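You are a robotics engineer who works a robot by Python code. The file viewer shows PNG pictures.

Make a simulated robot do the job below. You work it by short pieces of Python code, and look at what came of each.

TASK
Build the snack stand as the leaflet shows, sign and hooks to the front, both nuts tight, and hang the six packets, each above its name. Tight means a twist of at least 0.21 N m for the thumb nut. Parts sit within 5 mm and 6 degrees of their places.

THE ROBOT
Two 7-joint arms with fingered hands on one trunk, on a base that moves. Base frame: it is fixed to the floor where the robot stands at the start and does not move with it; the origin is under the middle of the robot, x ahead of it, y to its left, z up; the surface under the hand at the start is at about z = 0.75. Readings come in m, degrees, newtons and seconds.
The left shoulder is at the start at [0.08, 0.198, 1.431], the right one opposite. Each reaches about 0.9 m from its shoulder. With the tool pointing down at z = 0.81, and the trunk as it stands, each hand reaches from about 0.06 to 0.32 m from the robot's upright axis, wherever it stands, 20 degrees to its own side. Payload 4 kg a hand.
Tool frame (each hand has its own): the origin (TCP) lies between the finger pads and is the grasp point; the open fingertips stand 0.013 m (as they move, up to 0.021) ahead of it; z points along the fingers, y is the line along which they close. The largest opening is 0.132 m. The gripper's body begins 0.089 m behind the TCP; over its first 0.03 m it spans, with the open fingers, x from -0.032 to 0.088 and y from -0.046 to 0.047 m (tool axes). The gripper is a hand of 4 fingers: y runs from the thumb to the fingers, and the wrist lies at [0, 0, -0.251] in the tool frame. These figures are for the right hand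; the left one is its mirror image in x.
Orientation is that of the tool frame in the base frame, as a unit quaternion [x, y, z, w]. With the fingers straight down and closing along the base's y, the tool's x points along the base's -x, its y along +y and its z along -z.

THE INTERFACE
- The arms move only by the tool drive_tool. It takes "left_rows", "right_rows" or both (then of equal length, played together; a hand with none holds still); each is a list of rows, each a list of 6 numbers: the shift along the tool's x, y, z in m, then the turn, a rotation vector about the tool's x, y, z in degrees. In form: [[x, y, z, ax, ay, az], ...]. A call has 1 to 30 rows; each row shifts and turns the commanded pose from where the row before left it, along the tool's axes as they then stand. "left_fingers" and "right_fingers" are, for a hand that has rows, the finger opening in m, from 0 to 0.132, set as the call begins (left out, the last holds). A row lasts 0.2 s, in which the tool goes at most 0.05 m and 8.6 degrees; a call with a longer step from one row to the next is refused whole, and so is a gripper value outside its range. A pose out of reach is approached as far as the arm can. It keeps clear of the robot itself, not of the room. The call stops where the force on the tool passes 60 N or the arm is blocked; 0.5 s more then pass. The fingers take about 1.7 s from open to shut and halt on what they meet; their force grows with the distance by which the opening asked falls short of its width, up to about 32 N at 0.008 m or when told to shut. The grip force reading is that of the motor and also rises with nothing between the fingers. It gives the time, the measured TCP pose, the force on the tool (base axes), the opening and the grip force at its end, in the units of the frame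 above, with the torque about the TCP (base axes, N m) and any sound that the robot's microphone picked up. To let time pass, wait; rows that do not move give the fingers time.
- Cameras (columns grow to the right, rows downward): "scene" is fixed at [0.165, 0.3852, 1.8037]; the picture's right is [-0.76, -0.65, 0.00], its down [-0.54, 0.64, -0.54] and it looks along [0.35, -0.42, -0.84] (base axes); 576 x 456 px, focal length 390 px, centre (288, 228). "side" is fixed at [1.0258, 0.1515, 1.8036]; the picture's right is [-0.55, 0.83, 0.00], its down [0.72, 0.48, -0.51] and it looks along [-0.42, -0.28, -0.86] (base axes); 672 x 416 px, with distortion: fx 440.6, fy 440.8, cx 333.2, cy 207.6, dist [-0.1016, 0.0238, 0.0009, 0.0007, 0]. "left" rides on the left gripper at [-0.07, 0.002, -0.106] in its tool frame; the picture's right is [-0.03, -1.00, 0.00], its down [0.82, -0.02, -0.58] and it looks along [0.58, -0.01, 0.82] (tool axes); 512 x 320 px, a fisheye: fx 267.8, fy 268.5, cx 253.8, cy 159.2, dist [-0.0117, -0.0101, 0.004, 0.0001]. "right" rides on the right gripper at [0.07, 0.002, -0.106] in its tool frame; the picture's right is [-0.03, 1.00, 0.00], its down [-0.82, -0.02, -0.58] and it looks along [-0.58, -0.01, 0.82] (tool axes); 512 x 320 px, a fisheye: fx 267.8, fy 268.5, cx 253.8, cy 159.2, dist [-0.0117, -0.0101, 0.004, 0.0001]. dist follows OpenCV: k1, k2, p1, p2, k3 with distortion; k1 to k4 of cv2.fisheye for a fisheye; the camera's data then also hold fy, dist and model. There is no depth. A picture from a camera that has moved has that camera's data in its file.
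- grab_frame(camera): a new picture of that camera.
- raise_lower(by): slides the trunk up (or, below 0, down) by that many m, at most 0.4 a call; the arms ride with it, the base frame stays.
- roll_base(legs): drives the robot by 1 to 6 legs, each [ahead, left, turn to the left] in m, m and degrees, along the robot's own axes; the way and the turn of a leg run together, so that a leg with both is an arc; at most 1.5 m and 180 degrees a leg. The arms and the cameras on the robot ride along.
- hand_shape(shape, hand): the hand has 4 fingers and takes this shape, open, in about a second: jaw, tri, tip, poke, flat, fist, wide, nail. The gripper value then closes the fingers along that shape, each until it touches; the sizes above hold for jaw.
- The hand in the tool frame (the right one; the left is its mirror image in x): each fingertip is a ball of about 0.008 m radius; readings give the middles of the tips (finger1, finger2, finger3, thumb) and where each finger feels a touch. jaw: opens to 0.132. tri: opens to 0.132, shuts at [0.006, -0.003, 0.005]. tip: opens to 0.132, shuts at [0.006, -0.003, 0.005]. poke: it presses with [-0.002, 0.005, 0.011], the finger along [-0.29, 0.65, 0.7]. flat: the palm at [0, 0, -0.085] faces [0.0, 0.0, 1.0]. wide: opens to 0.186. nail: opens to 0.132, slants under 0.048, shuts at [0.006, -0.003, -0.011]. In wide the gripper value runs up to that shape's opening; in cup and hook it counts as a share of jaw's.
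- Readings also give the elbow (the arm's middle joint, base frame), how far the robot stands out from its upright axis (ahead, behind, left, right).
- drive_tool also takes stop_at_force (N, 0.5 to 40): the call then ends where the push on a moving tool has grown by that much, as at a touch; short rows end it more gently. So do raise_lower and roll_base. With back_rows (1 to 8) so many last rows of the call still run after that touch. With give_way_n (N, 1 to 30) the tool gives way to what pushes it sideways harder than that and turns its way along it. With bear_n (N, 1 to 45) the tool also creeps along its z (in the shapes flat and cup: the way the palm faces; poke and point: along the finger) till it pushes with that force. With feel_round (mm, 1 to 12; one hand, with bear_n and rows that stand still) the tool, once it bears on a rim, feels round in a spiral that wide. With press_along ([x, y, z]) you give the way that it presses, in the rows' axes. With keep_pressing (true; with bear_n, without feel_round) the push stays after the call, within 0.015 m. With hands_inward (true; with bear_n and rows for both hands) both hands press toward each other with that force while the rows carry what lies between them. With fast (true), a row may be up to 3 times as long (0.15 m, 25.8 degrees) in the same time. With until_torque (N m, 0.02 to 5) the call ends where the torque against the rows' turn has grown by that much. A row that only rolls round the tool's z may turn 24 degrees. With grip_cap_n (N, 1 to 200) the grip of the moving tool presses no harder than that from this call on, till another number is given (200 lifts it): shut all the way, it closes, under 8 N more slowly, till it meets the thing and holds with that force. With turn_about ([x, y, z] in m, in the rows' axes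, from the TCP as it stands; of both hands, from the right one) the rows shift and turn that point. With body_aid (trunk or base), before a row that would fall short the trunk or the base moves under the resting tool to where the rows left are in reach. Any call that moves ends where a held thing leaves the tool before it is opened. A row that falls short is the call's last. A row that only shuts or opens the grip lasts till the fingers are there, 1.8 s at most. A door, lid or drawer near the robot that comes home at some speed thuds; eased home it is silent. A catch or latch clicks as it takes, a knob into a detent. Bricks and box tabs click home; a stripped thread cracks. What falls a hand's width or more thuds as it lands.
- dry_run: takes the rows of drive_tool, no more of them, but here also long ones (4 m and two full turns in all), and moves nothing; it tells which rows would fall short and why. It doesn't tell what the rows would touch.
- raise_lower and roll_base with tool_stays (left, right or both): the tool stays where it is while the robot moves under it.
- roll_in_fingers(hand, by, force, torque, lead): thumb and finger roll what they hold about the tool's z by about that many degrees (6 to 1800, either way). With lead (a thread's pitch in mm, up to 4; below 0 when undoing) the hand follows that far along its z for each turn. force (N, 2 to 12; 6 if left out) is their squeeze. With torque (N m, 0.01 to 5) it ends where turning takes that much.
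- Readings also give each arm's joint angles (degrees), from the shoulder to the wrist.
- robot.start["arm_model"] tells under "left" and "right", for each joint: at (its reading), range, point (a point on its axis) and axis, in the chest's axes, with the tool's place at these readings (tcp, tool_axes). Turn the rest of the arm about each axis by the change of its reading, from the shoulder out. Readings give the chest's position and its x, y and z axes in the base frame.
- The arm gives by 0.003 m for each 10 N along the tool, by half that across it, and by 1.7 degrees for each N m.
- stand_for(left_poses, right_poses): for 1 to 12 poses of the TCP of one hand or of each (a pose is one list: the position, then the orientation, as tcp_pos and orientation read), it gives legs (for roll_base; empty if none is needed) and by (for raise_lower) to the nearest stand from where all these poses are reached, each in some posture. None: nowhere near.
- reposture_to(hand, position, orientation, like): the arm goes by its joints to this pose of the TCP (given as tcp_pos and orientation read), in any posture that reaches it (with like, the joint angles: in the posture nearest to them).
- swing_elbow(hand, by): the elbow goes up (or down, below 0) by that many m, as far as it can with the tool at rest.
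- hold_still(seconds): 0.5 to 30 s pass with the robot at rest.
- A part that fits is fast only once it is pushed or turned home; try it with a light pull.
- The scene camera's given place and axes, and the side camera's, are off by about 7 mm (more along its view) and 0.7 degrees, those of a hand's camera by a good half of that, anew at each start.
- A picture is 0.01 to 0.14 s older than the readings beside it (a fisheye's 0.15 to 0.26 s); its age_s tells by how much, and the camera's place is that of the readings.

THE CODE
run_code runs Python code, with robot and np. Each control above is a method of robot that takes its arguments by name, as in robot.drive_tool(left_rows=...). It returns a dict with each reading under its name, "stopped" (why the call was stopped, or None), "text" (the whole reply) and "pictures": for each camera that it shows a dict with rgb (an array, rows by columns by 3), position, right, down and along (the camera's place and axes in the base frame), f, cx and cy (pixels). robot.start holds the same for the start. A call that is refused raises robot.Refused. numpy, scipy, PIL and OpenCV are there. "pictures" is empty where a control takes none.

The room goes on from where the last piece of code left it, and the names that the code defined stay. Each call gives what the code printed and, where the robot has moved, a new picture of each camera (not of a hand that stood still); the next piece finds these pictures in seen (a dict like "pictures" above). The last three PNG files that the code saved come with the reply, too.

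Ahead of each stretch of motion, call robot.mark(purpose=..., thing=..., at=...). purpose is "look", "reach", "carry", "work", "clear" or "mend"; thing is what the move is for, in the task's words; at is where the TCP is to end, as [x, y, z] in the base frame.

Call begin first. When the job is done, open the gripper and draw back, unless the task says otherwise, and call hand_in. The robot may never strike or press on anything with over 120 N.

Request:
begin()

```text
The code runs in /workdir/runs/start0.
clock: 0.0
left_tcp_pos: [0.3835, -0.0653, 0.9792]
left_orientation: [0.0, 1.0, -0.001, 0.0]
left_ft_force: [-0.2, -0.3, 0.3]
left_ft_torque: [0.02, 0.02, 0.01]
left_grip_width: 0.1319
left_gripper_force: 0.1
left_shape: jaw
left_fingertips: [[-0.0177, 0.074, 0.0052], [0.0186, 0.0745, 0.0051], [0.0185, -0.0733, 0.0055], [-0.0186, -0.0742, 0.0049]]
left_joint angles: [-40.8, -6.9, 41.2, 78.6, 119.6, 148.3, -109.6]
left_elbow: [0.1584, 0.1317, 1.1443]
right_tcp_pos: [0.3157, -0.3348, 1.0012]
right_orientation: [-0.001, 1.0, 0.0, 0.0]
right_ft_force: [-0.6, 0.0, 0.1]
right_ft_torque: [-0.02, 0.02, -0.02]
right_grip_width: 0.132
right_gripper_force: 0.1
right_shape: jaw
right_fingertips: [[0.0179, 0.0744, 0.0052], [-0.0174, 0.0739, 0.0057], [-0.0181, -0.0743, 0.0055], [0.0183, -0.0742, 0.0056]]
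right_joint angles: [30.2, -42.6, 62.5, 94.1, 117.3, 151.0, -2.8]
right_elbow: [0.0625, -0.1855, 1.1612]
trunk travel left (down, up): [-0.84, 0.0]
robot x, y, heading: [0.0017, -0.002, -0.2]
stands out: [0.478, 0.275, 0.293, 0.417]
chest position: [0.002, -0.0012, 1.431]
chest axes: [[1.0, 0.0, -0.0011], [0.0, 1.0, 0.0008], [0.0011, -0.0008, 1.0]]
at 0 s; pictures: scene, right, left, side
```

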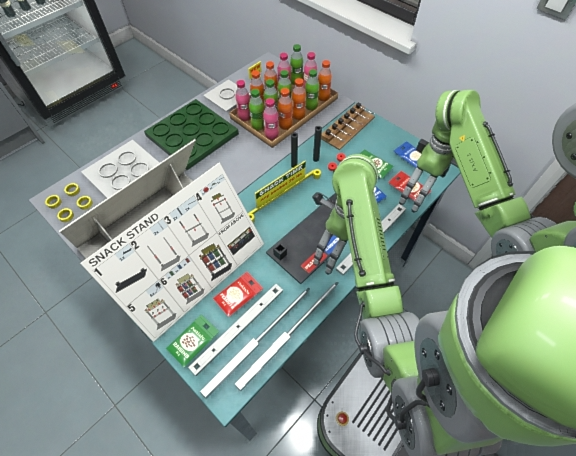

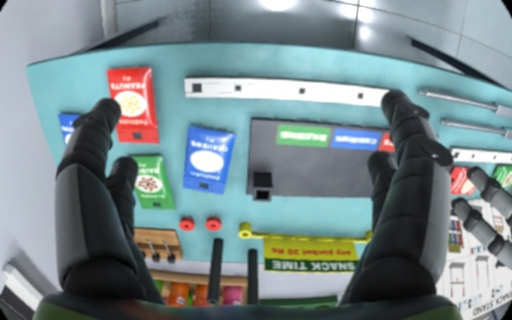

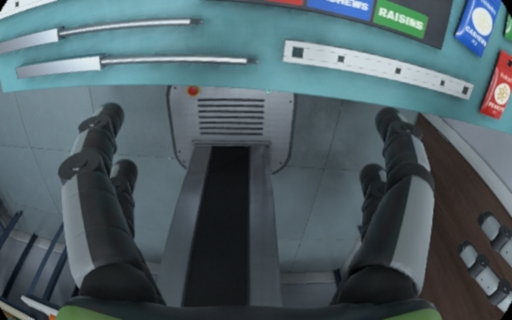

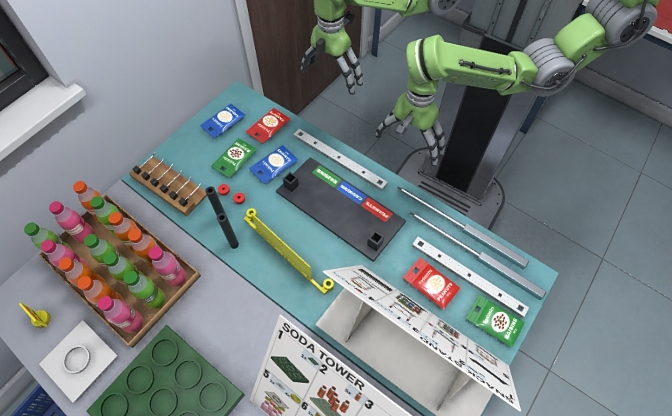

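```python
from PIL import Image
import cv2, os
print(robot.start.keys())
P=robot.start['pictures']
for k,v in P.items():
    print(k,{a:(b if a!='rgb' else b.shape) for a,b in v.items()})
def crop(img,box,s,name):
    im=Image.fromarray(np.asarray(img).astype(np.uint8)).crop(box)
    im=im.resize((int(im.width*s),int(im.height*s)),Image.BICUBIC); im.save(name)
crop(P['scene']['rgb'],(70,150,280,350),6,'a.png')
crop(P['side']['rgb'],(110,70,570,370),3,'b.png')
crop(P['scene']['rgb'],(160,100,470,410),4,'c.png')
print(robot.start['arm_model'])
print([m for m in dir(robot) if not m.startswith('_')])
```

```text
dict_keys(['stopped', 'text', 'clock', 'left_tcp_pos', 'left_orientation', 'left_ft_force', 'left_ft_torque', 'left_grip_width', 'left_gripper_force', 'left_shape', 'left_fingertips', 'left_joint angles', 'left_elbow', 'right_tcp_pos', 'right_orientation', 'right_ft_force', 'right_ft_torque', 'right_grip_width', 'right_gripper_force', 'right_shape', 'right_fingertips', 'right_joint angles', 'right_elbow', 'trunk travel left (down, up)', 'robot x, y, heading', 'stands out', 'chest position', 'chest axes', 'pictures', 'arm_model'])
scene {'position': array([0.165 , 0.3852, 1.8037]), 'right': array([-0.7642, -0.645 ,  0.    ]), 'down': array([-0.5416,  0.6416, -0.5432]), 'along': array([ 0.3503, -0.4151, -0.8396]), 'f': 390.4, 'cx': 288.0, 'cy': 228.0, 'age_s': 0.097, 'rgb': (456, 576, 3)}
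right {'position': array([ 0.2457, -0.3328,  1.1066]), 'right': array([2.650e-02, 9.997e-01, 7.000e-04]), 'down': array([ 0.8165, -0.0221,  0.5769]), 'along': array([ 0.5767, -0.0148, -0.8168]), 'f': 267.8, 'cx': 253.8, 'cy': 159.2, 'fy': 268.5, 'dist': array([-0.0117, -0.0101,  0.004 ,  0.0001]), 'model': 'fisheye', 'age_s': 0.2, 'rgb': (320, 512, 3)}
left {'position': array([ 0.4533, -0.0626,  1.0869]), 'right': array([ 2.550e-02, -9.997e-01, -4.000e-04]), 'down': array([-0.8154, -0.0211,  0.5785]), 'along': array([-0.5783, -0.0144, -0.8156]), 'f': 267.8, 'cx': 253.8, 'cy': 159.2, 'fy': 268.5, 'dist': array([-0.0117, -0.0101,  0.004 ,  0.0001]), 'model': 'fisheye', 'age_s': 0.201, 'rgb': (320, 512, 3)}
side {'position': array([1.0258, 0.1515, 1.8036]), 'right': array([-0.5539,  0.8326,  0.    ]), 'down': array([ 0.7183,  0.4778, -0.5057]), 'along': array([-0.4211, -0.2801, -0.8627]), 'f': 440.6, 'cx': 333.2, 'cy': 207.6, 'fy': 440.8, 'dist': array([-0.1016,  0.0238,  0.0009,  0.0007,  0.    ]), 'model': 'radial', 'age_s': 0.109, 'rgb': (416, 672, 3)}
{'left': {'at': [-40.82, -6.9, 41.21, 78.62, 119.62, 148.34, -109.56], 'range': [[-107.0, 107.0], [-66.0, 124.0], [-26.0, 95.0], [2.0, 147.0], [-164.0, 164.0], [-164.0, 164.0], [-172.0, 172.0]], 'point': [[0.0782, 0.1988, 0.1001], [0.0784, 0.1987, 0.0001], [0.0633, 0.2117, -0.1667], [0.1576, 0.1303, -0.2849], [0.2363, 0.0624, -0.2799], [0.3808, -0.0625, -0.1988], [0.3809, -0.0627, -0.2688]], 'axis': [[-0.0011, 0.0008, 1.0], [-0.6536, -0.7568, -0.0001], [-0.6536, -0.7568, -0.0001], [-0.6536, -0.7568, -0.0001], [-0.6966, 0.6017, -0.3909], [-0.2914, 0.8171, 0.4974], [-0.0017, 0.0028, 1.0]], 'slides': [False, False, False, False, False, False, False], 'tcp': [0.3812, -0.0632, -0.4502], 'tool_axes': [[-1.0, -0.0008, -0.0017], [-0.0008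, 1.0, -0.0027], [0.0017, -0.0028, -1.0]]}, 'right': {'at': [30.15, -42.65, 62.54, 94.07, 117.31, 151.04, -2.84], 'range': [[-107.0, 107.0], [-66.0, 124.0], [-26.0, 95.0], [2.0, 147.0], [-164.0, 164.0], [-164.0, 164.0], [-172.0, 172.0]], 'point': [[0.0782, -0.1963, 0.1004], [0.0784, -0.1964, 0.0004], [-0.0199, -0.1393, -0.1233], [0.059, -0.1852, -0.2688], [0.1488, -0.2373, -0.262], [0.3126, -0.3325, -0.1774], [0.3127, -0.3326, -0.2474]], 'axis': [[0.0011, -0.0008, -1.0], [-0.5023, -0.8647, 0.0001], [-0.5023, -0.8647, 0.0001], [-0.5023, -0.8647, 0.0001], [0.7897, -0.4587, 0.4074], [0.8655, -0.0434, -0.499], [0.0013, -0.0009, -1.0]], 'slides': [False, False, False, False, False, False, False], 'tcp': [0.313, -0.3327, -0.4288], 'tool_axes': [[-1.0, 0.0001, -0.0013], [0.0001, 1.0, -0.0009], [0.0013, -0.0009, -1.0]]}}
['Refused', 'start']
at 0 s; pictures: a.png, b.png, c.png
```

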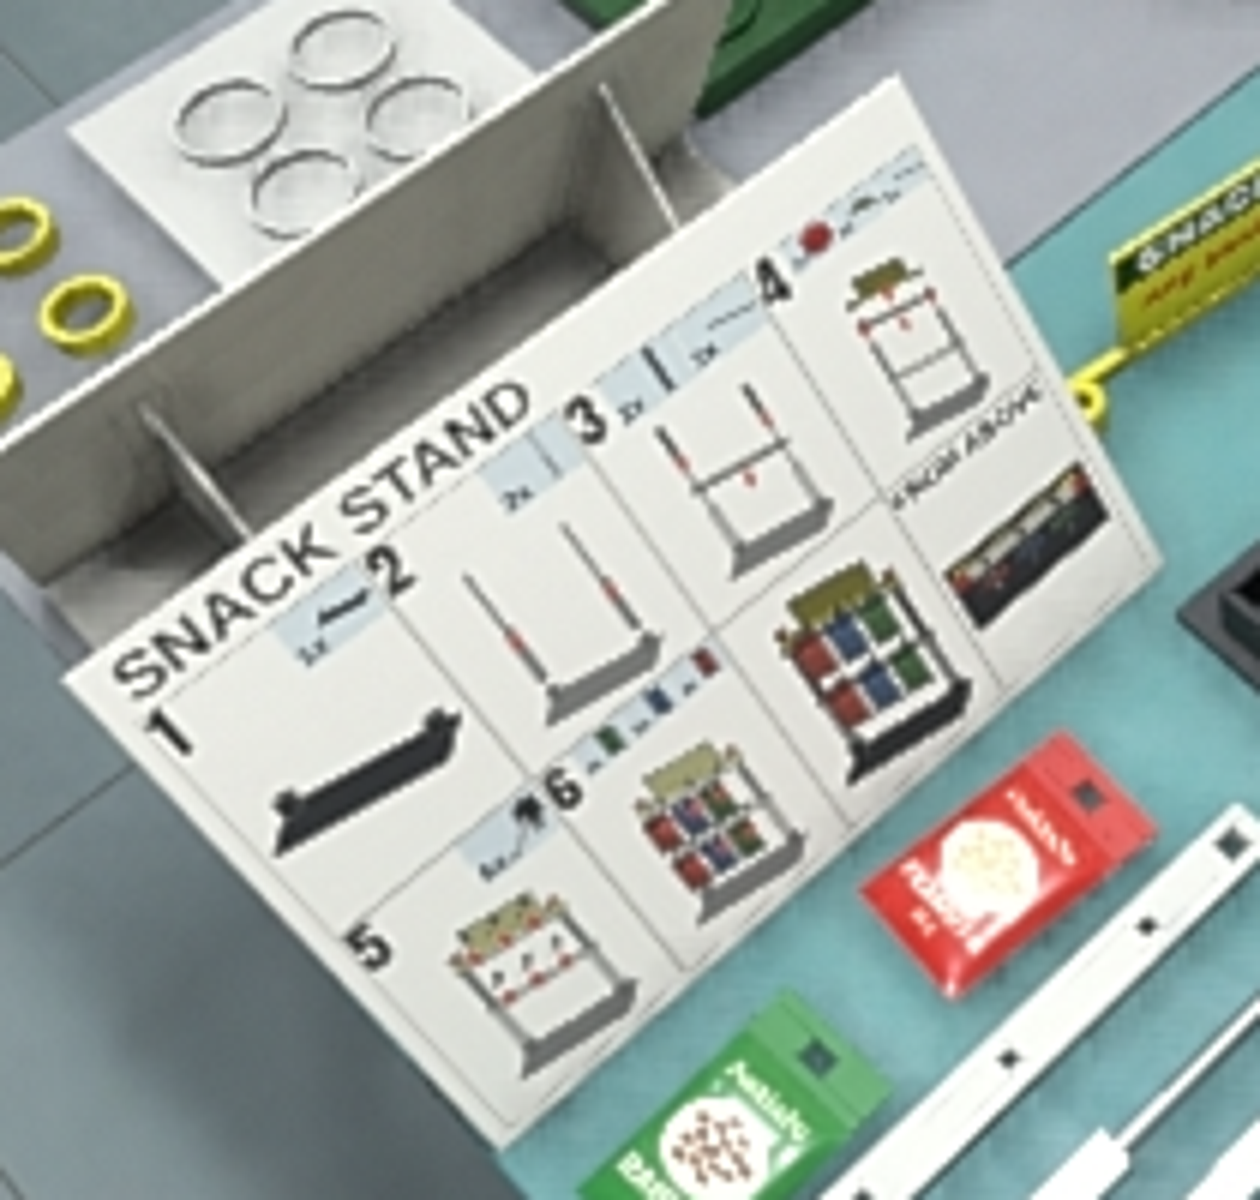

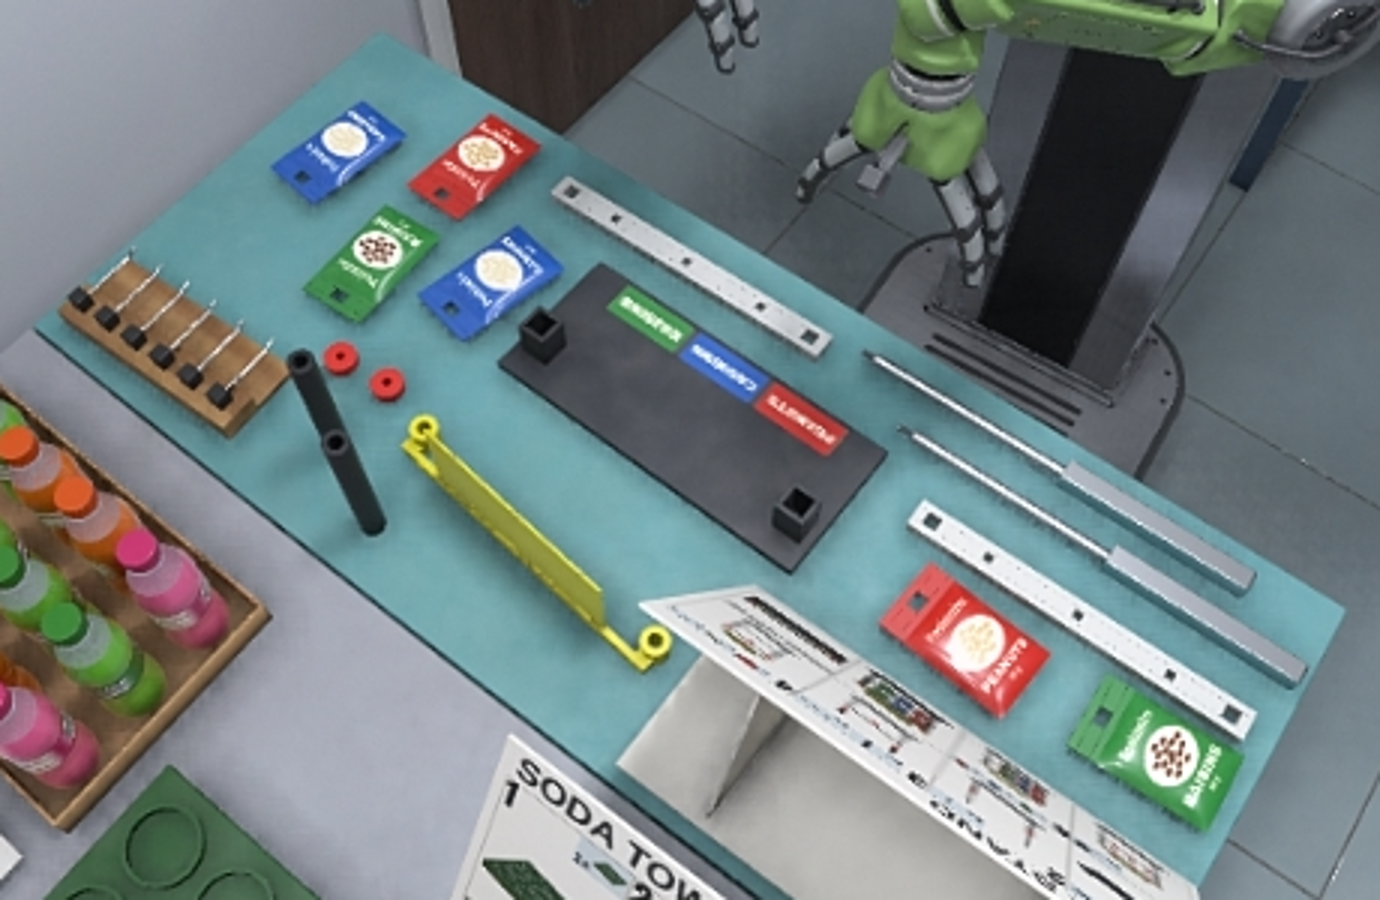

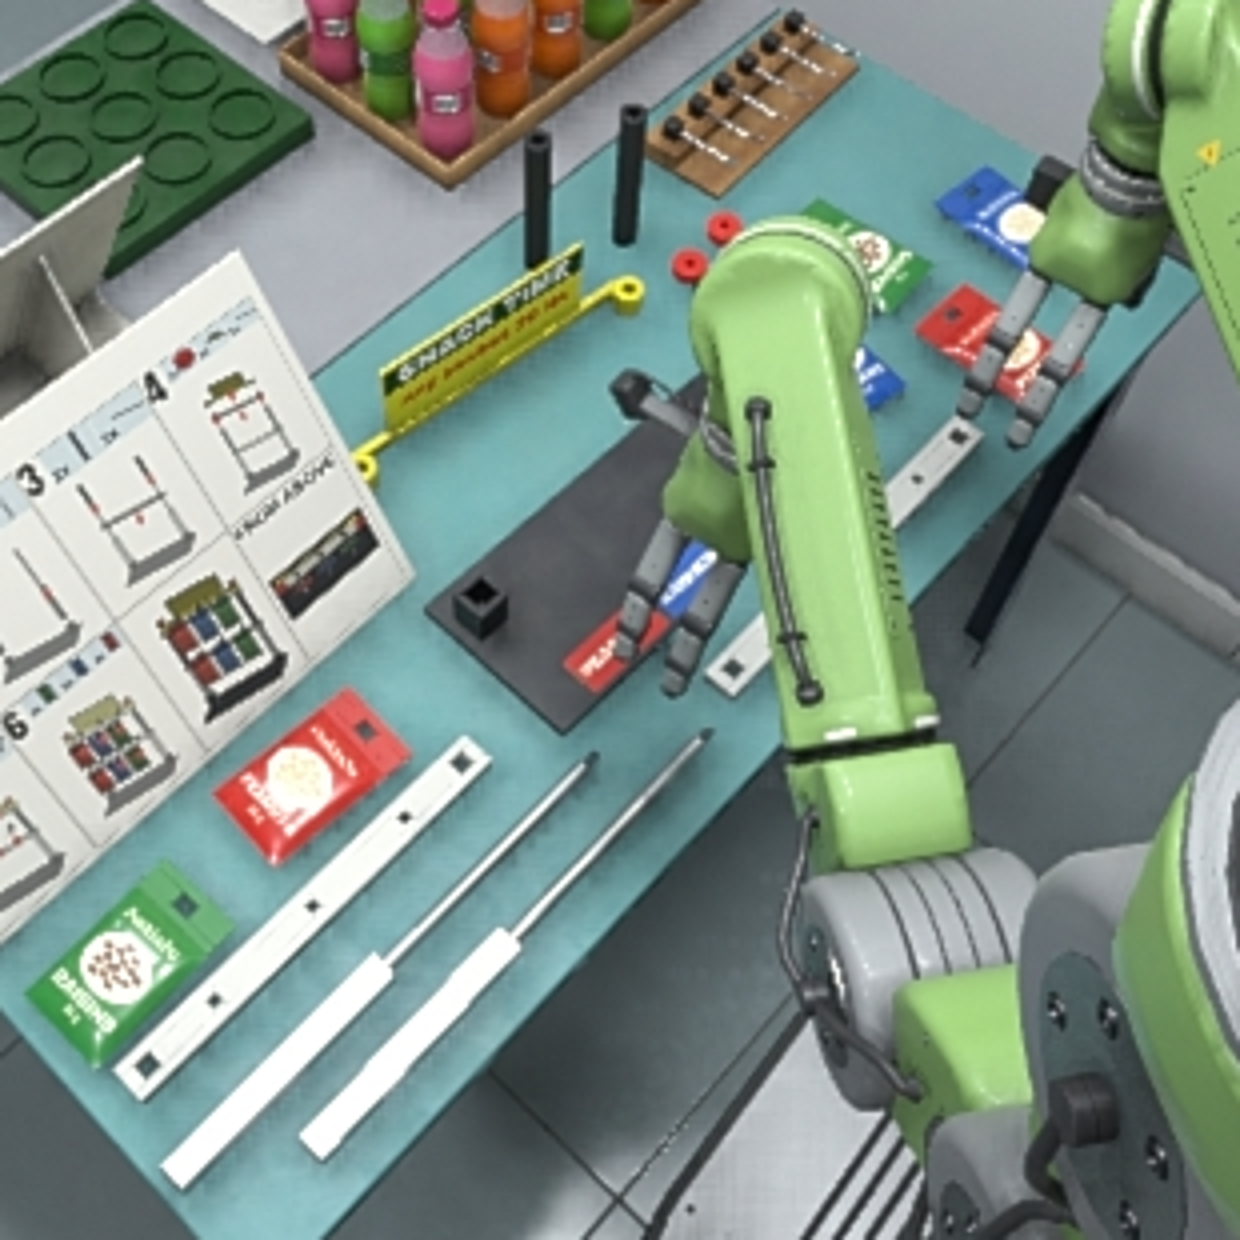

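```python
from scipy.spatial.transform import Rotation as Rot
from scipy.optimize import least_squares
def camR(c): return np.array([c['right'],c['down'],c['along']])
def proj(c,X):
    X=np.atleast_2d(np.asarray(X,float)); p=(X-c['position'])@camR(c).T
    m=c.get('model'); fy=c.get('fy',c['f'])
    if m=='fisheye':
        r=np.hypot(p[:,0],p[:,1]); th=np.arctan2(r,p[:,2]); k=c['dist']
        td=th*(1+k[0]*th**2+k[1]*th**4+k[2]*th**6+k[3]*th**8)
        s=td/np.maximum(r,1e-12); x=p[:,0]*s; y=p[:,1]*s
    else:
        x=p[:,0]/p[:,2]; y=p[:,1]/p[:,2]
        if m=='radial':
            k1,k2,p1,p2,k3=c['dist']; r2=x*x+y*y; d=1+k1*r2+k2*r2**2+k3*r2**3
            x,y=x*d+2*p1*x*y+p2*(r2+2*x*x), y*d+p1*(r2+2*y*y)+2*p2*x*y
    return np.stack([c['f']*x+c['cx'],fy*y+c['cy']],1)
def ray(c,uv):
    uv=np.atleast_2d(np.asarray(uv,float)); fy=c.get('fy',c['f'])
    x=(uv[:,0]-c['cx'])/c['f']; y=(uv[:,1]-c['cy'])/fy; m=c.get('model')
    if m=='fisheye':
        td=np.hypot(x,y); th=td.copy(); k=c['dist']
        for _ in range(20): th=td/(1+k[0]*th**2+k[1]*th**4+k[2]*th**6+k[3]*th**8)
        s=np.sin(th)/np.maximum(td,1e-12); d=np.stack([x*s,y*s,np.cos(th)],1)
    else:
        if m=='radial':
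            k1,k2,p1,p2,k3=c['dist']; x0,y0=x.copy(),y.copy()
            for _ in range(30):
                r2=x*x+y*y; dd=1+k1*r2+k2*r2**2+k3*r2**3
                x,y=(x0-2*p1*x*y-p2*(r2+2*x*x))/dd,(y0-p1*(r2+2*y*y)-2*p2*x*y)/dd
        d=np.stack([x,y,np.ones_like(x)],1)
    d=d@camR(c); return d/np.linalg.norm(d,axis=1,keepdims=True)
def onz(c,uv,z):
    d=ray(c,uv); t=(z-c['position'][2])/d[:,2]; return c['position']+d*t[:,None]
def tri(cs,uvs):
    A=np.zeros((3,3)); b=np.zeros(3)
    for c,uv in zip(cs,uvs):
        d=ray(c,uv)[0]; M=np.eye(3)-np.outer(d,d); A+=M; b+=M@c['position']
    X=np.linalg.solve(A,b); return X,[np.round(proj(c,X)[0]-uv,1) for c,uv in zip(cs,uvs)]
def rect(c,O,U,V,w,h,img=None):
    # picture of plane: O + i*U + j*V
    i,j=np.meshgrid(np.arange(w),np.arange(h)); X=np.asarray(O)+i.reshape(-1,1)*np.asarray(U)+j.reshape(-1,1)*np.asarray(V)
    uv=proj(c,X).astype(np.float32)
    return cv2.remap(np.asarray(c['rgb'] if img is None else img),uv[:,0].reshape(h,w),uv[:,1].reshape(h,w),cv2.INTER_CUBIC)
def top(c,x0,x1,y0,y1,z,res,name=None,grid=0.05):
    # up = +x, left = +y
    w=int((y1-y0)/res); h=int((x1-x0)/res)
    im=rect(c,[x1,y1,z],[0,-res,0],[-res,0,0],w,h).copy()
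    if grid:
        for x in np.arange(np.ceil(x0/grid)*grid,x1,grid):
            j=int(round((x1-x)/res)); cv2.line(im,(0,j),(12,j),(255,255,0),1); cv2.putText(im,'%.2f'%x,(14,j+4),0,0.4,(255,255,0),1)
            for y in np.arange(np.ceil(y0/grid)*grid,y1,grid):
                cv2.drawMarker(im,(int(round((y1-y)/res)),j),(255,0,255),cv2.MARKER_CROSS,5,1)
        for y in np.arange(np.ceil(y0/grid)*grid,y1,grid):
            i=int(round((y1-y)/res)); cv2.line(im,(i,0),(i,12),(255,255,0),1); cv2.putText(im,'%.2f'%y,(i-16,24),0,0.4,(255,255,0),1)
    if name: Image.fromarray(im).save(name)
    return im
fr=[robot.grab_frame(camera='scene') for _ in range(6)]
print(fr[0].keys())
def pic(r,n): return r['pictures'][n] if 'pictures' in r else r
ims=[pic(f,'scene')['rgb'].astype(float) for f in fr]
print(np.abs(ims[0]-ims[1]).mean())
avg=np.mean(ims,0).astype(np.uint8)
src=np.float32([[70+63/6,150+680/6],[70+897/6,150+73/6],[70+1165/6,150+565/6],[70+503/6,150+1147/6]])-0.5
H=cv2.getPerspectiveTransform(src,np.float32([[0,0],[1500,0],[1500,1000],[0,1000]]))
Image.fromarray(cv2.warpPerspective(avg,H,(1500,1000),flags=cv2.INTER_LANCZOS4)).save('a.png')
top(P['side'],0.2,0.8,-0.65,0.55,0.75,0.0008,'b.png')
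top(P['scene'],0.2,0.8,-0.65,0.55,0.75,0.0008,'c.png');
```

```text
dict_keys(['stopped', 'text', 'taken', 'pictures'])
0.8098577607212476
at 0 s; pictures: a.png, b.png, c.png
```

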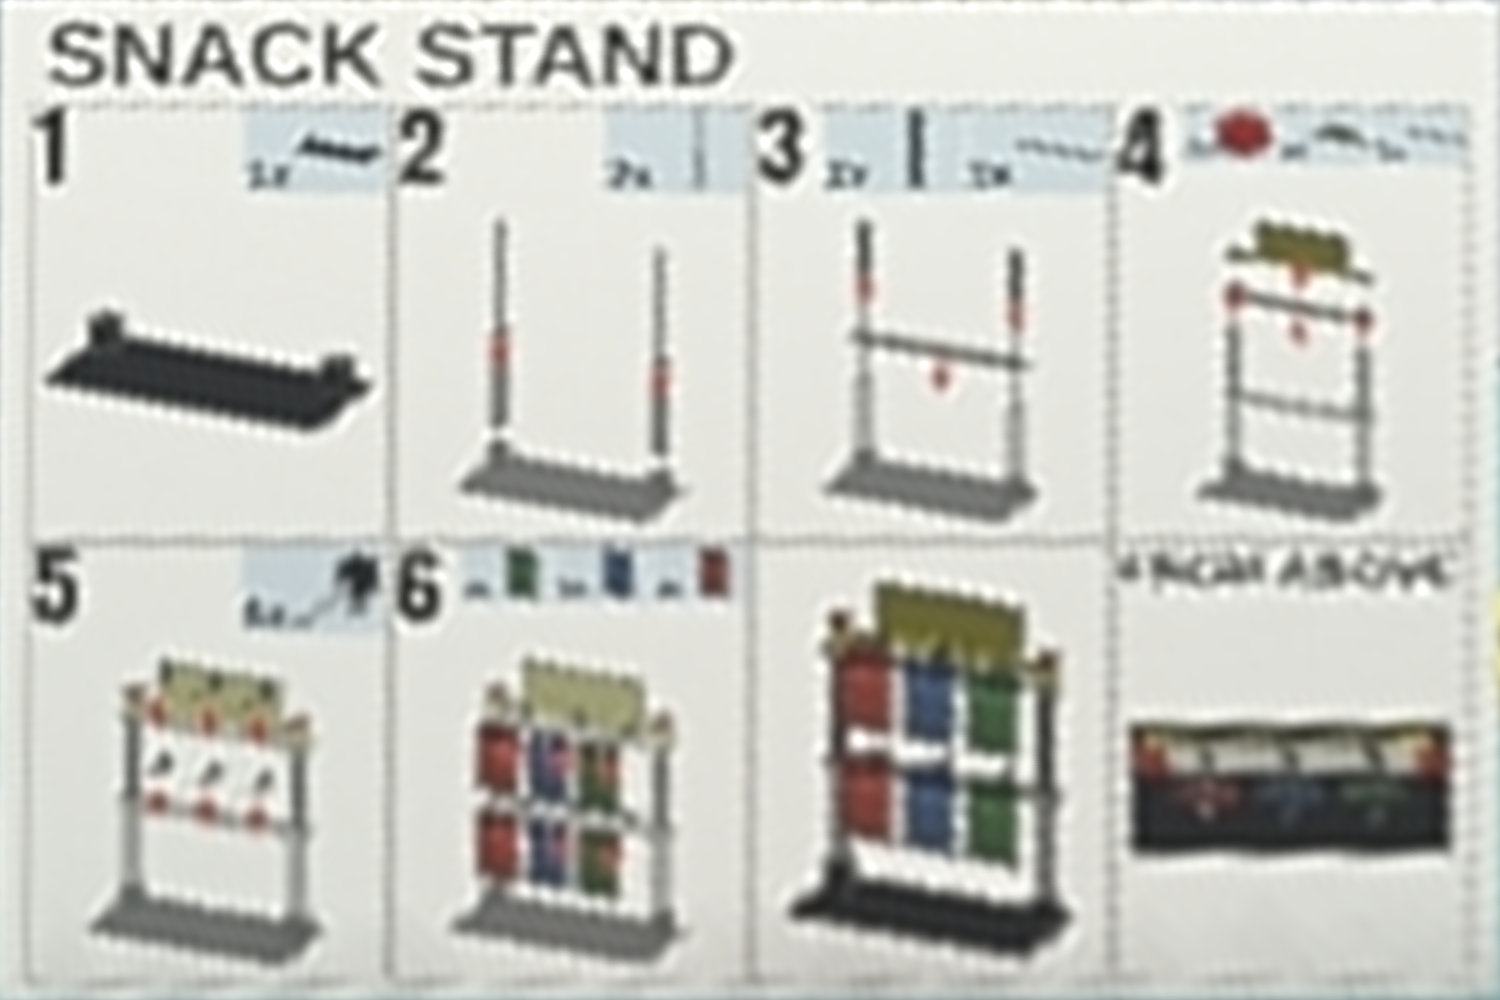

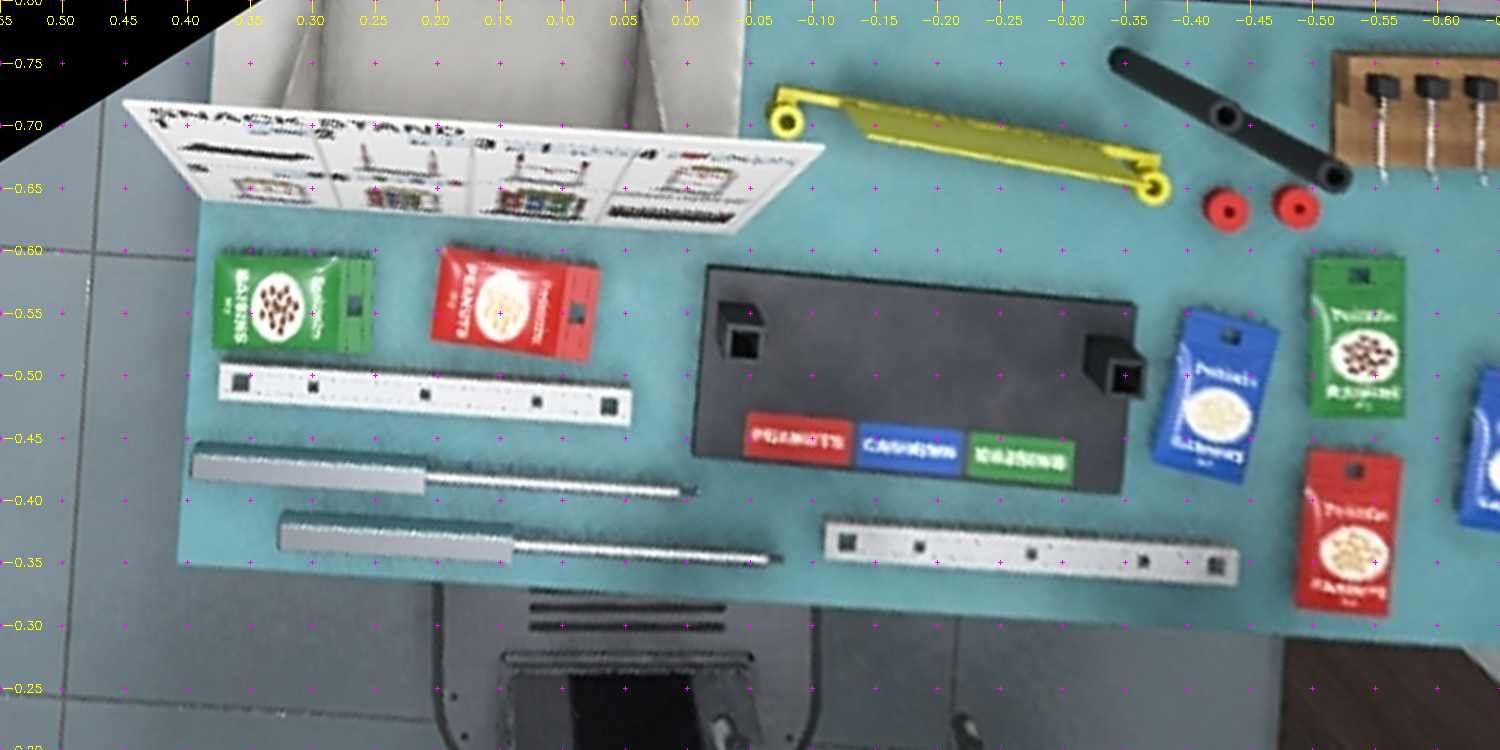

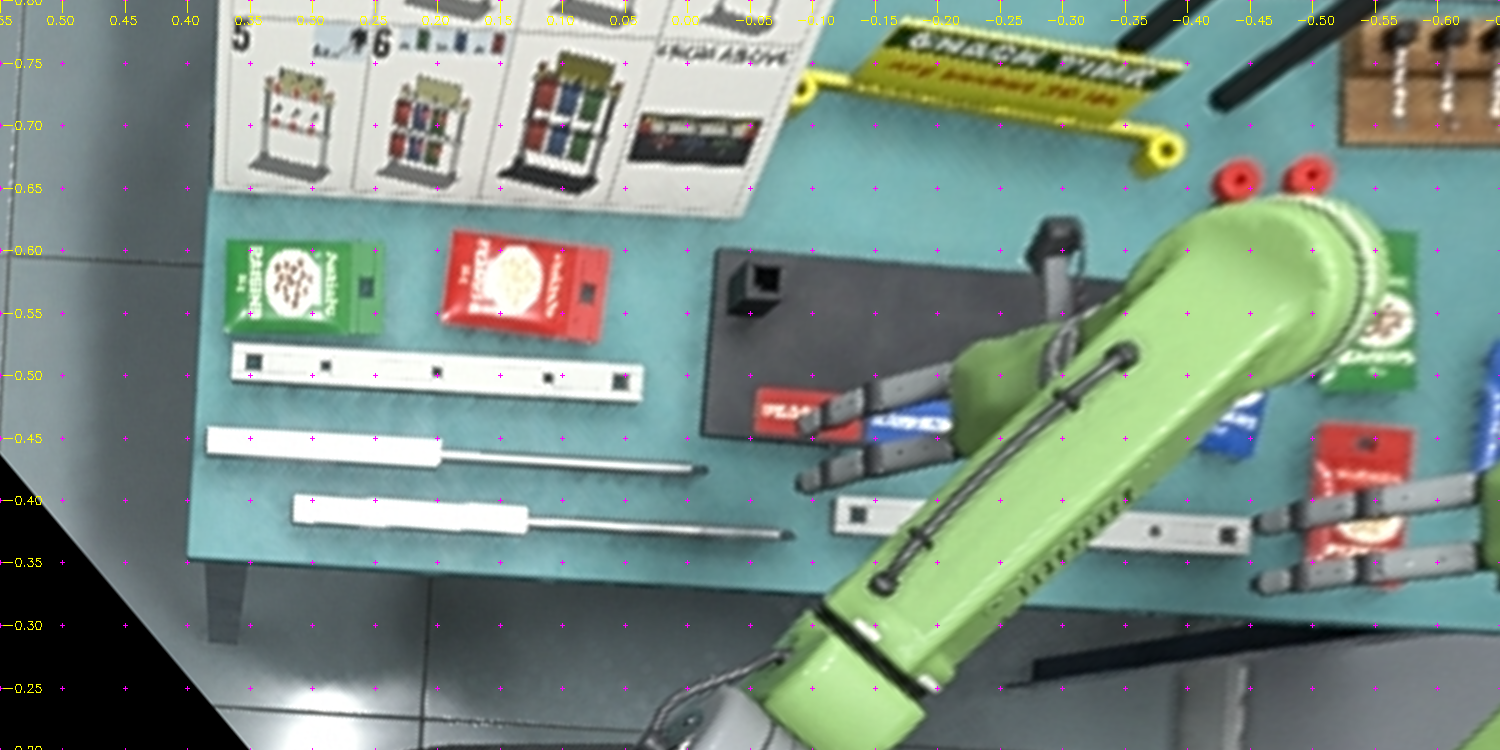

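```python
def avgpic(name,n=6):
    fs=[robot.grab_frame(camera=name)['pictures'][name] for _ in range(n)]
    c=dict(fs[-1]); c['rgb']=np.clip(np.mean([f['rgb'].astype(float) for f in fs],0)+0.5,0,255).astype(np.uint8); return c
S0={k:avgpic(k) for k in ['scene','side','left','right']}
def zoom(c,box,s,name=None,pts=None,step=10,gamma=1.0):
    x0,y0,x1,y1=[int(v) for v in box]
    M=np.float32([[s,0,-x0*s],[0,s,-y0*s]])
    src=c['rgb'] if gamma==1 else (255*(c['rgb']/255.)**gamma).astype(np.uint8)
    im=cv2.warpAffine(src,M,(int((x1-x0)*s),int((y1-y0)*s)),flags=cv2.INTER_CUBIC)
    for x in range((x0//step+1)*step,x1,step):
        i=int((x-x0)*s); cv2.line(im,(i,0),(i,6),(255,255,0),1)
        if (x//step)%2==0 or s*step>45: cv2.putText(im,str(x),(i-12,18),0,0.4,(255,255,0),1)
    for y in range((y0//step+1)*step,y1,step):
        j=int((y-y0)*s); cv2.line(im,(0,j),(6,j),(255,255,0),1)
        if (y//step)%2==0 or s*step>45: cv2.putText(im,str(y),(8,j+4),0,0.4,(255,255,0),1)
    if pts is not None:
        for p in np.atleast_2d(pts): cv2.drawMarker(im,(int(round((p[0]-x0)*s)),int(round((p[1]-y0)*s))),(255,0,255),cv2.MARKER_CROSS,9,1)
    if name: Image.fromarray(im).save(name)
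    return im
zoom(S0['right'],(0,30,512,320),3,'a.png')
zoom(S0['left'],(0,0,512,130),3,'b.png')
zoom(S0['side'],(115,140,275,260),9,'c.png',gamma=0.7);
```

```text
at 0 s; pictures: a.png, b.png, c.png
```

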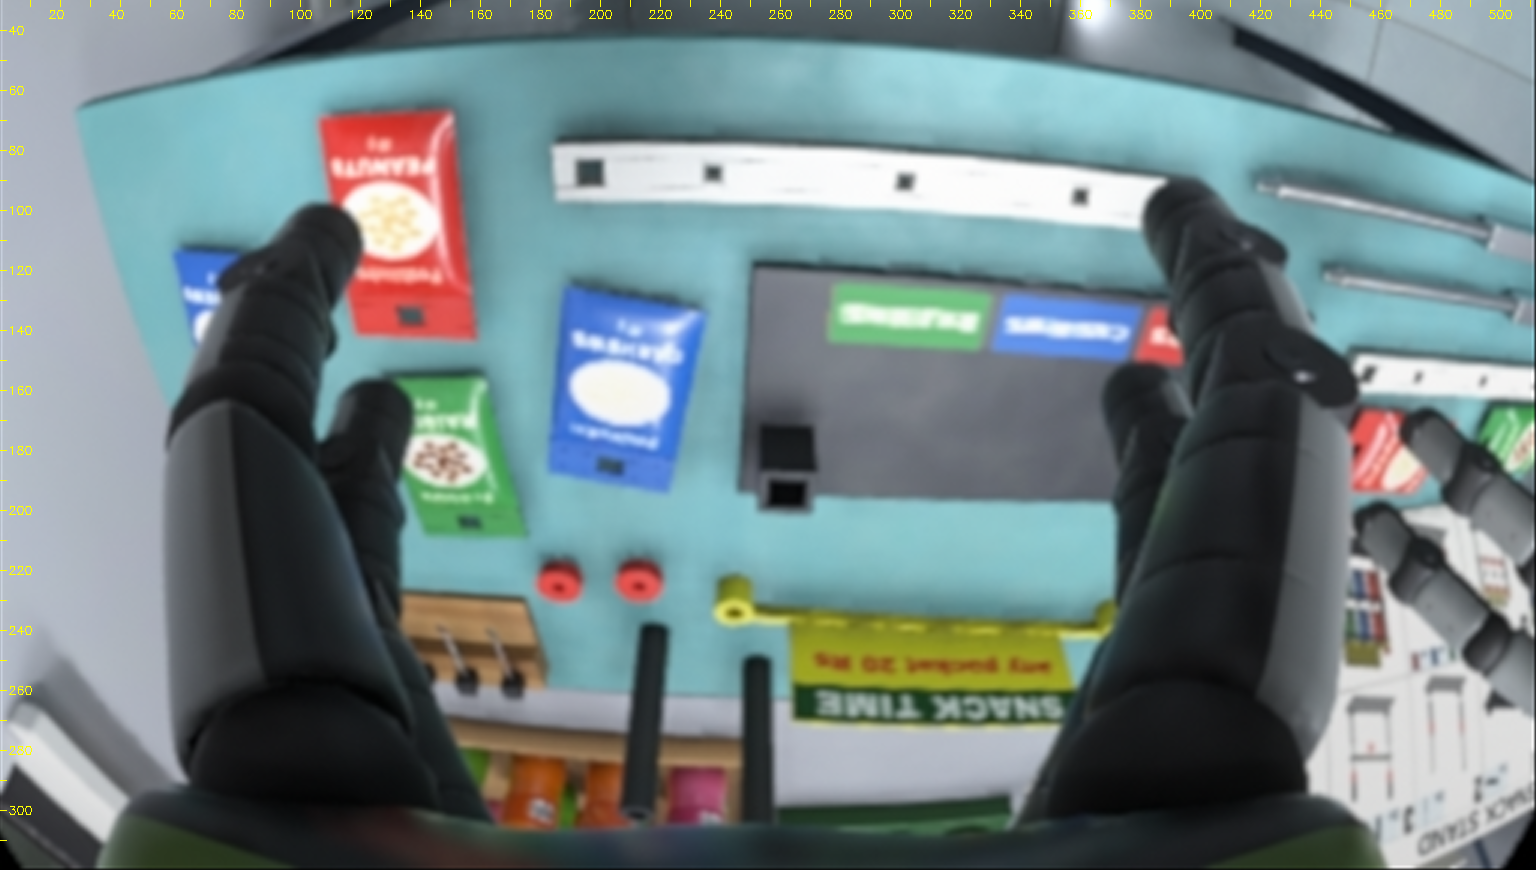

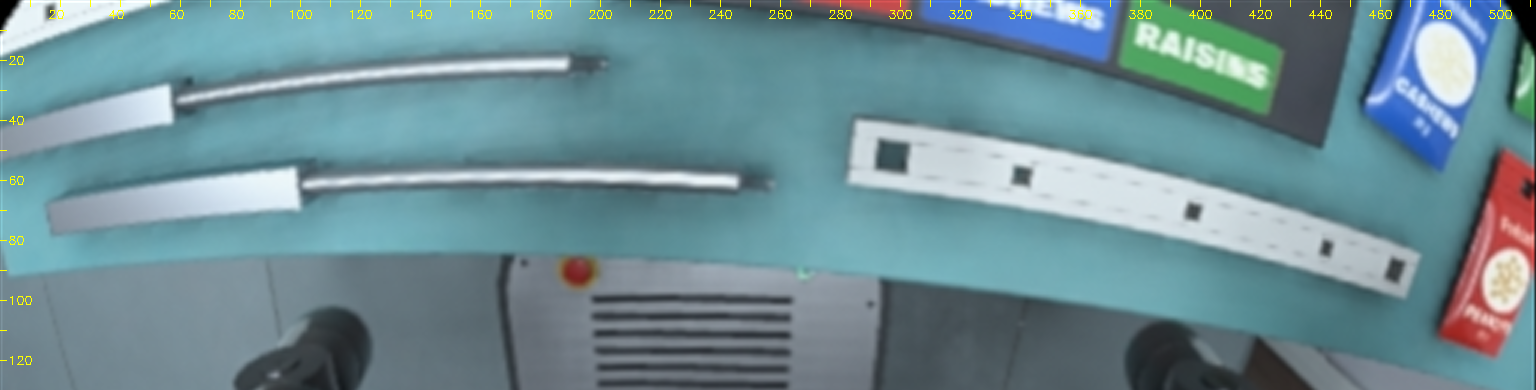

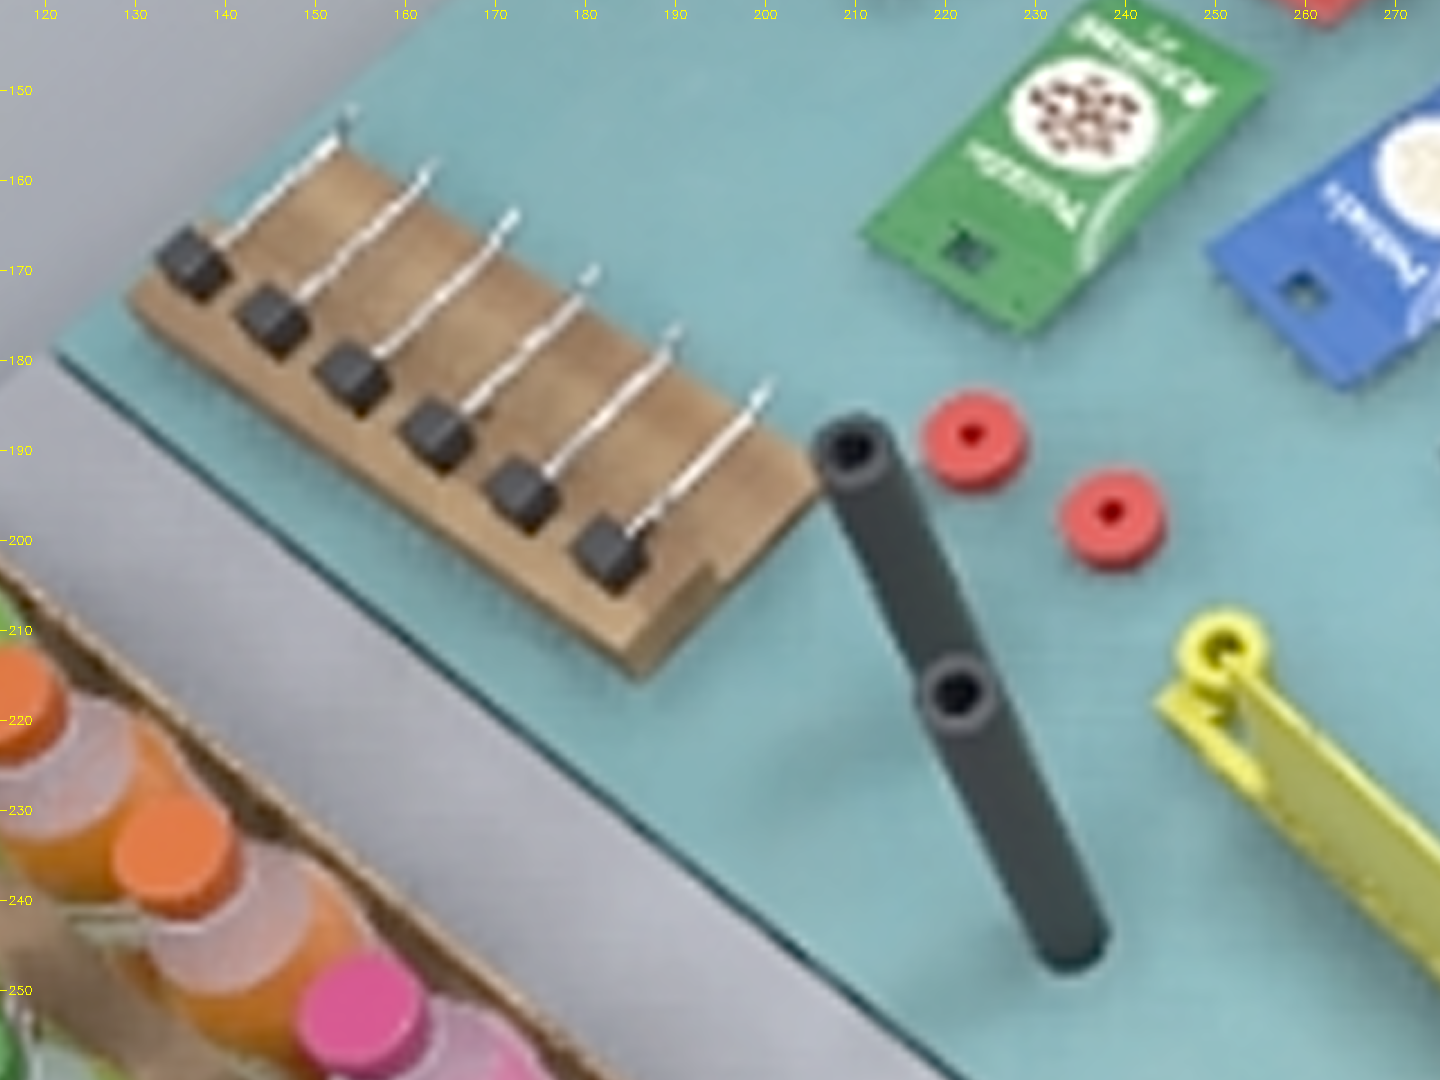

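```python
def blob(c,uv,r,ch=None,sign=-1,it=4):
    g=c['rgb'].astype(float); g=g.mean(2) if ch is None else g[...,ch]
    u,v=uv
    for _ in range(it):
        s=8; n=int(r*s); i,j=np.meshgrid(np.arange(-n,n+1)/s,np.arange(-n,n+1)/s)
        p=cv2.remap(g.astype(np.float32),(u+i).astype(np.float32),(v+j).astype(np.float32),cv2.INTER_CUBIC)*sign
        rr=np.hypot(i,j); bg=np.median(p[(rr>r*0.8)&(rr<=r)]); pk=p[rr<r*0.8].max()
        w=np.clip(p-(bg+0.4*(pk-bg)),0,0.35*(pk-bg))*(rr<=r)
        u+= (w*i).sum()/w.sum(); v+=(w*j).sum()/w.sum()
    return np.array([u,v])
def sheet(c,d,name=None,r=10,s=8,cols=8,gamma=1):
    tiles=[]
    for k,p in d.items():
        M=np.float32([[s,0,-(p[0]-r)*s],[0,s,-(p[1]-r)*s]])
        src=c['rgb'] if gamma==1 else (255*(c['rgb']/255.)**gamma).astype(np.uint8)
        t=cv2.warpAffine(src,M,(2*r*s,2*r*s),flags=cv2.INTER_CUBIC); cv2.drawMarker(t,(r*s,r*s),(255,0,255),cv2.MARKER_CROSS,11,1); cv2.putText(t,k,(2,12),0,0.45,(255,255,0),1); tiles.append(t)
    while len(tiles)%cols: tiles.append(np.zeros_like(tiles[0]))
    im=np.vstack([np.hstack(tiles[i:i+cols]) for i in range(0,len(tiles),cols)])
    if name: Image.fromarray(im).save(name)
    return im
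sd=lambda x,y:(110+x/3-0.5,70+y/3-0.5)
sc=lambda x,y:(160+x/4-0.5,100+y/4-0.5)
rr=lambda x,y:(x/3,30+y/3)
ll=lambda x,y:(x/3,y/3)
G={'side':dict(B5=(sd(570,191),3.5),B4=(sd(616,218),3),B3=(sd(686,262),3),B2=(sd(761,307),3),B1=(sd(811,336),4),A5=(sd(931,521),4.5),A4=(sd(989,557),3.5),A3=(sd(1077,616),3.5),A2=(sd(1170,675),3.5),A1=(sd(1232,715),4.5),
 Pr1=(sd(918,602),4.5),Pg1=(sd(1103,717),4.5),Pb1=(sd(450,309),4),Pg2=(sd(339,294),4),Pr2=(sd(441,195),4),Pb2=(sd(301,179),4),N1=((238.6,196.8),3),N2=((223,188.2),3),S1=((221.2,217),3.3),S2=((209.6,189.8),3.3),R1=(sd(655,640),3.5),R2=((251,211.6),3.3),K1=(sd(798,501),4.5),K2=(sd(540,324),4)),
 'scene':dict(B5=(sc(959,436),3.3),B4=(sc(917,479),2.6),B1=(sc(733,668),3.8),A5=(sc(462,762),4),A4=(sc(405,817),3.3),A3=(sc(313,906),3.3),A2=(sc(215,1000),3.3),A1=(sc(147,1066),4.5),Pr1=(sc(366,730),4),Pg1=(sc(183,905),4.5),Pr2=(sc(953,316),3.3),Pb2=(sc(971,196),3),N1=(sc(688,264),2.5),N2=(sc(723,225),2.5),S1=(sc(538,141),2.2),S2=(sc(633,112),2.2),R2=(sc(628,290),2.5),K1=(sc(481,594),3.8)),
 'right':dict(B5=(rr(590,172),7.5),B4=(rr(713,173),5),B3=(rr(905,181),5),B2=(rr(1081,196),5),Pr2=(rr(410,315),7),Pb1=(rr(610,465),6),Pg2=(rr(469,521),5.5),N2=(rr(559,586),3.5),N1=(rr(639,585),3.5),R2=(rr(735,612),3.5),K2=(rr(786,494),7),A5=(rr(1369,374),3.5),A4=(rr(1418,376),3),A3=(rr(1483,381),3)),
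 'left':dict(B1=(ll(892,156),8.5),B2=(ll(1022,175),5.5),B3=(ll(1193,211),5),B4=(ll(1326,247),4.5),B5=(ll(1395,269),5.5))}
OB={}
for cam,d in G.items():
    OB[cam]={}
    for k,(uv,r) in d.items():
        ch=None
        if k[:2]=='Pr' or k[0]=='N': ch=0
        if k[:2]=='Pg': ch=1
        if k[:2]=='Pb': ch=2
        OB[cam][k]=blob(S0[cam],uv,r,ch)
Image.fromarray(np.vstack([sheet(S0[c],OB[c],gamma=0.7,cols=9) for c in ['side','scene']])).save('a.png')
Image.fromarray(np.vstack([sheet(S0[c],OB[c],gamma=0.7,cols=9) for c in ['right','left']])).save('b.png')
st=robot.start
def pose(r,h): return np.array(r[h+'_tcp_pos'],float),Rot.from_quat(r[h+'_orientation']).as_matrix()
tips=np.vstack([pose(st,h)[0]+np.array(st[h+'_fingertips'])@pose(st,h)[1].T for h in ['left','right']])
Image.fromarray(np.hstack([zoom(S0['side'],(290,30,460,180),5,pts=proj(S0['side'],tips)),zoom(S0['scene'],(295,150,440,300),5,pts=proj(S0['scene'],tips))])).save('c.png')
print(proj(S0['side'],tips),proj(S0['scene'],tips))
```

```text
[[430.84663165 165.77676159]
 [437.98953726 155.48570999]
 [383.96995454 128.612513  ]
 [375.96153524 138.07453173]
 [356.7900596   85.95055833]
 [349.23467288  94.28726612]
 [301.45262147  72.01389621]
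 [309.47855645  64.15239814]] [[314.01020665 261.90901425]
 [325.97667428 270.81771936]
 [361.38770637 230.53036718]
 [349.56717744 222.27670374]
 [411.91561586 209.38047463]
 [399.95225246 202.19637072]
 [428.16700427 168.67010214]
 [440.14308721 175.28140843]]
at 0 s; pictures: a.png, b.png, c.png
```

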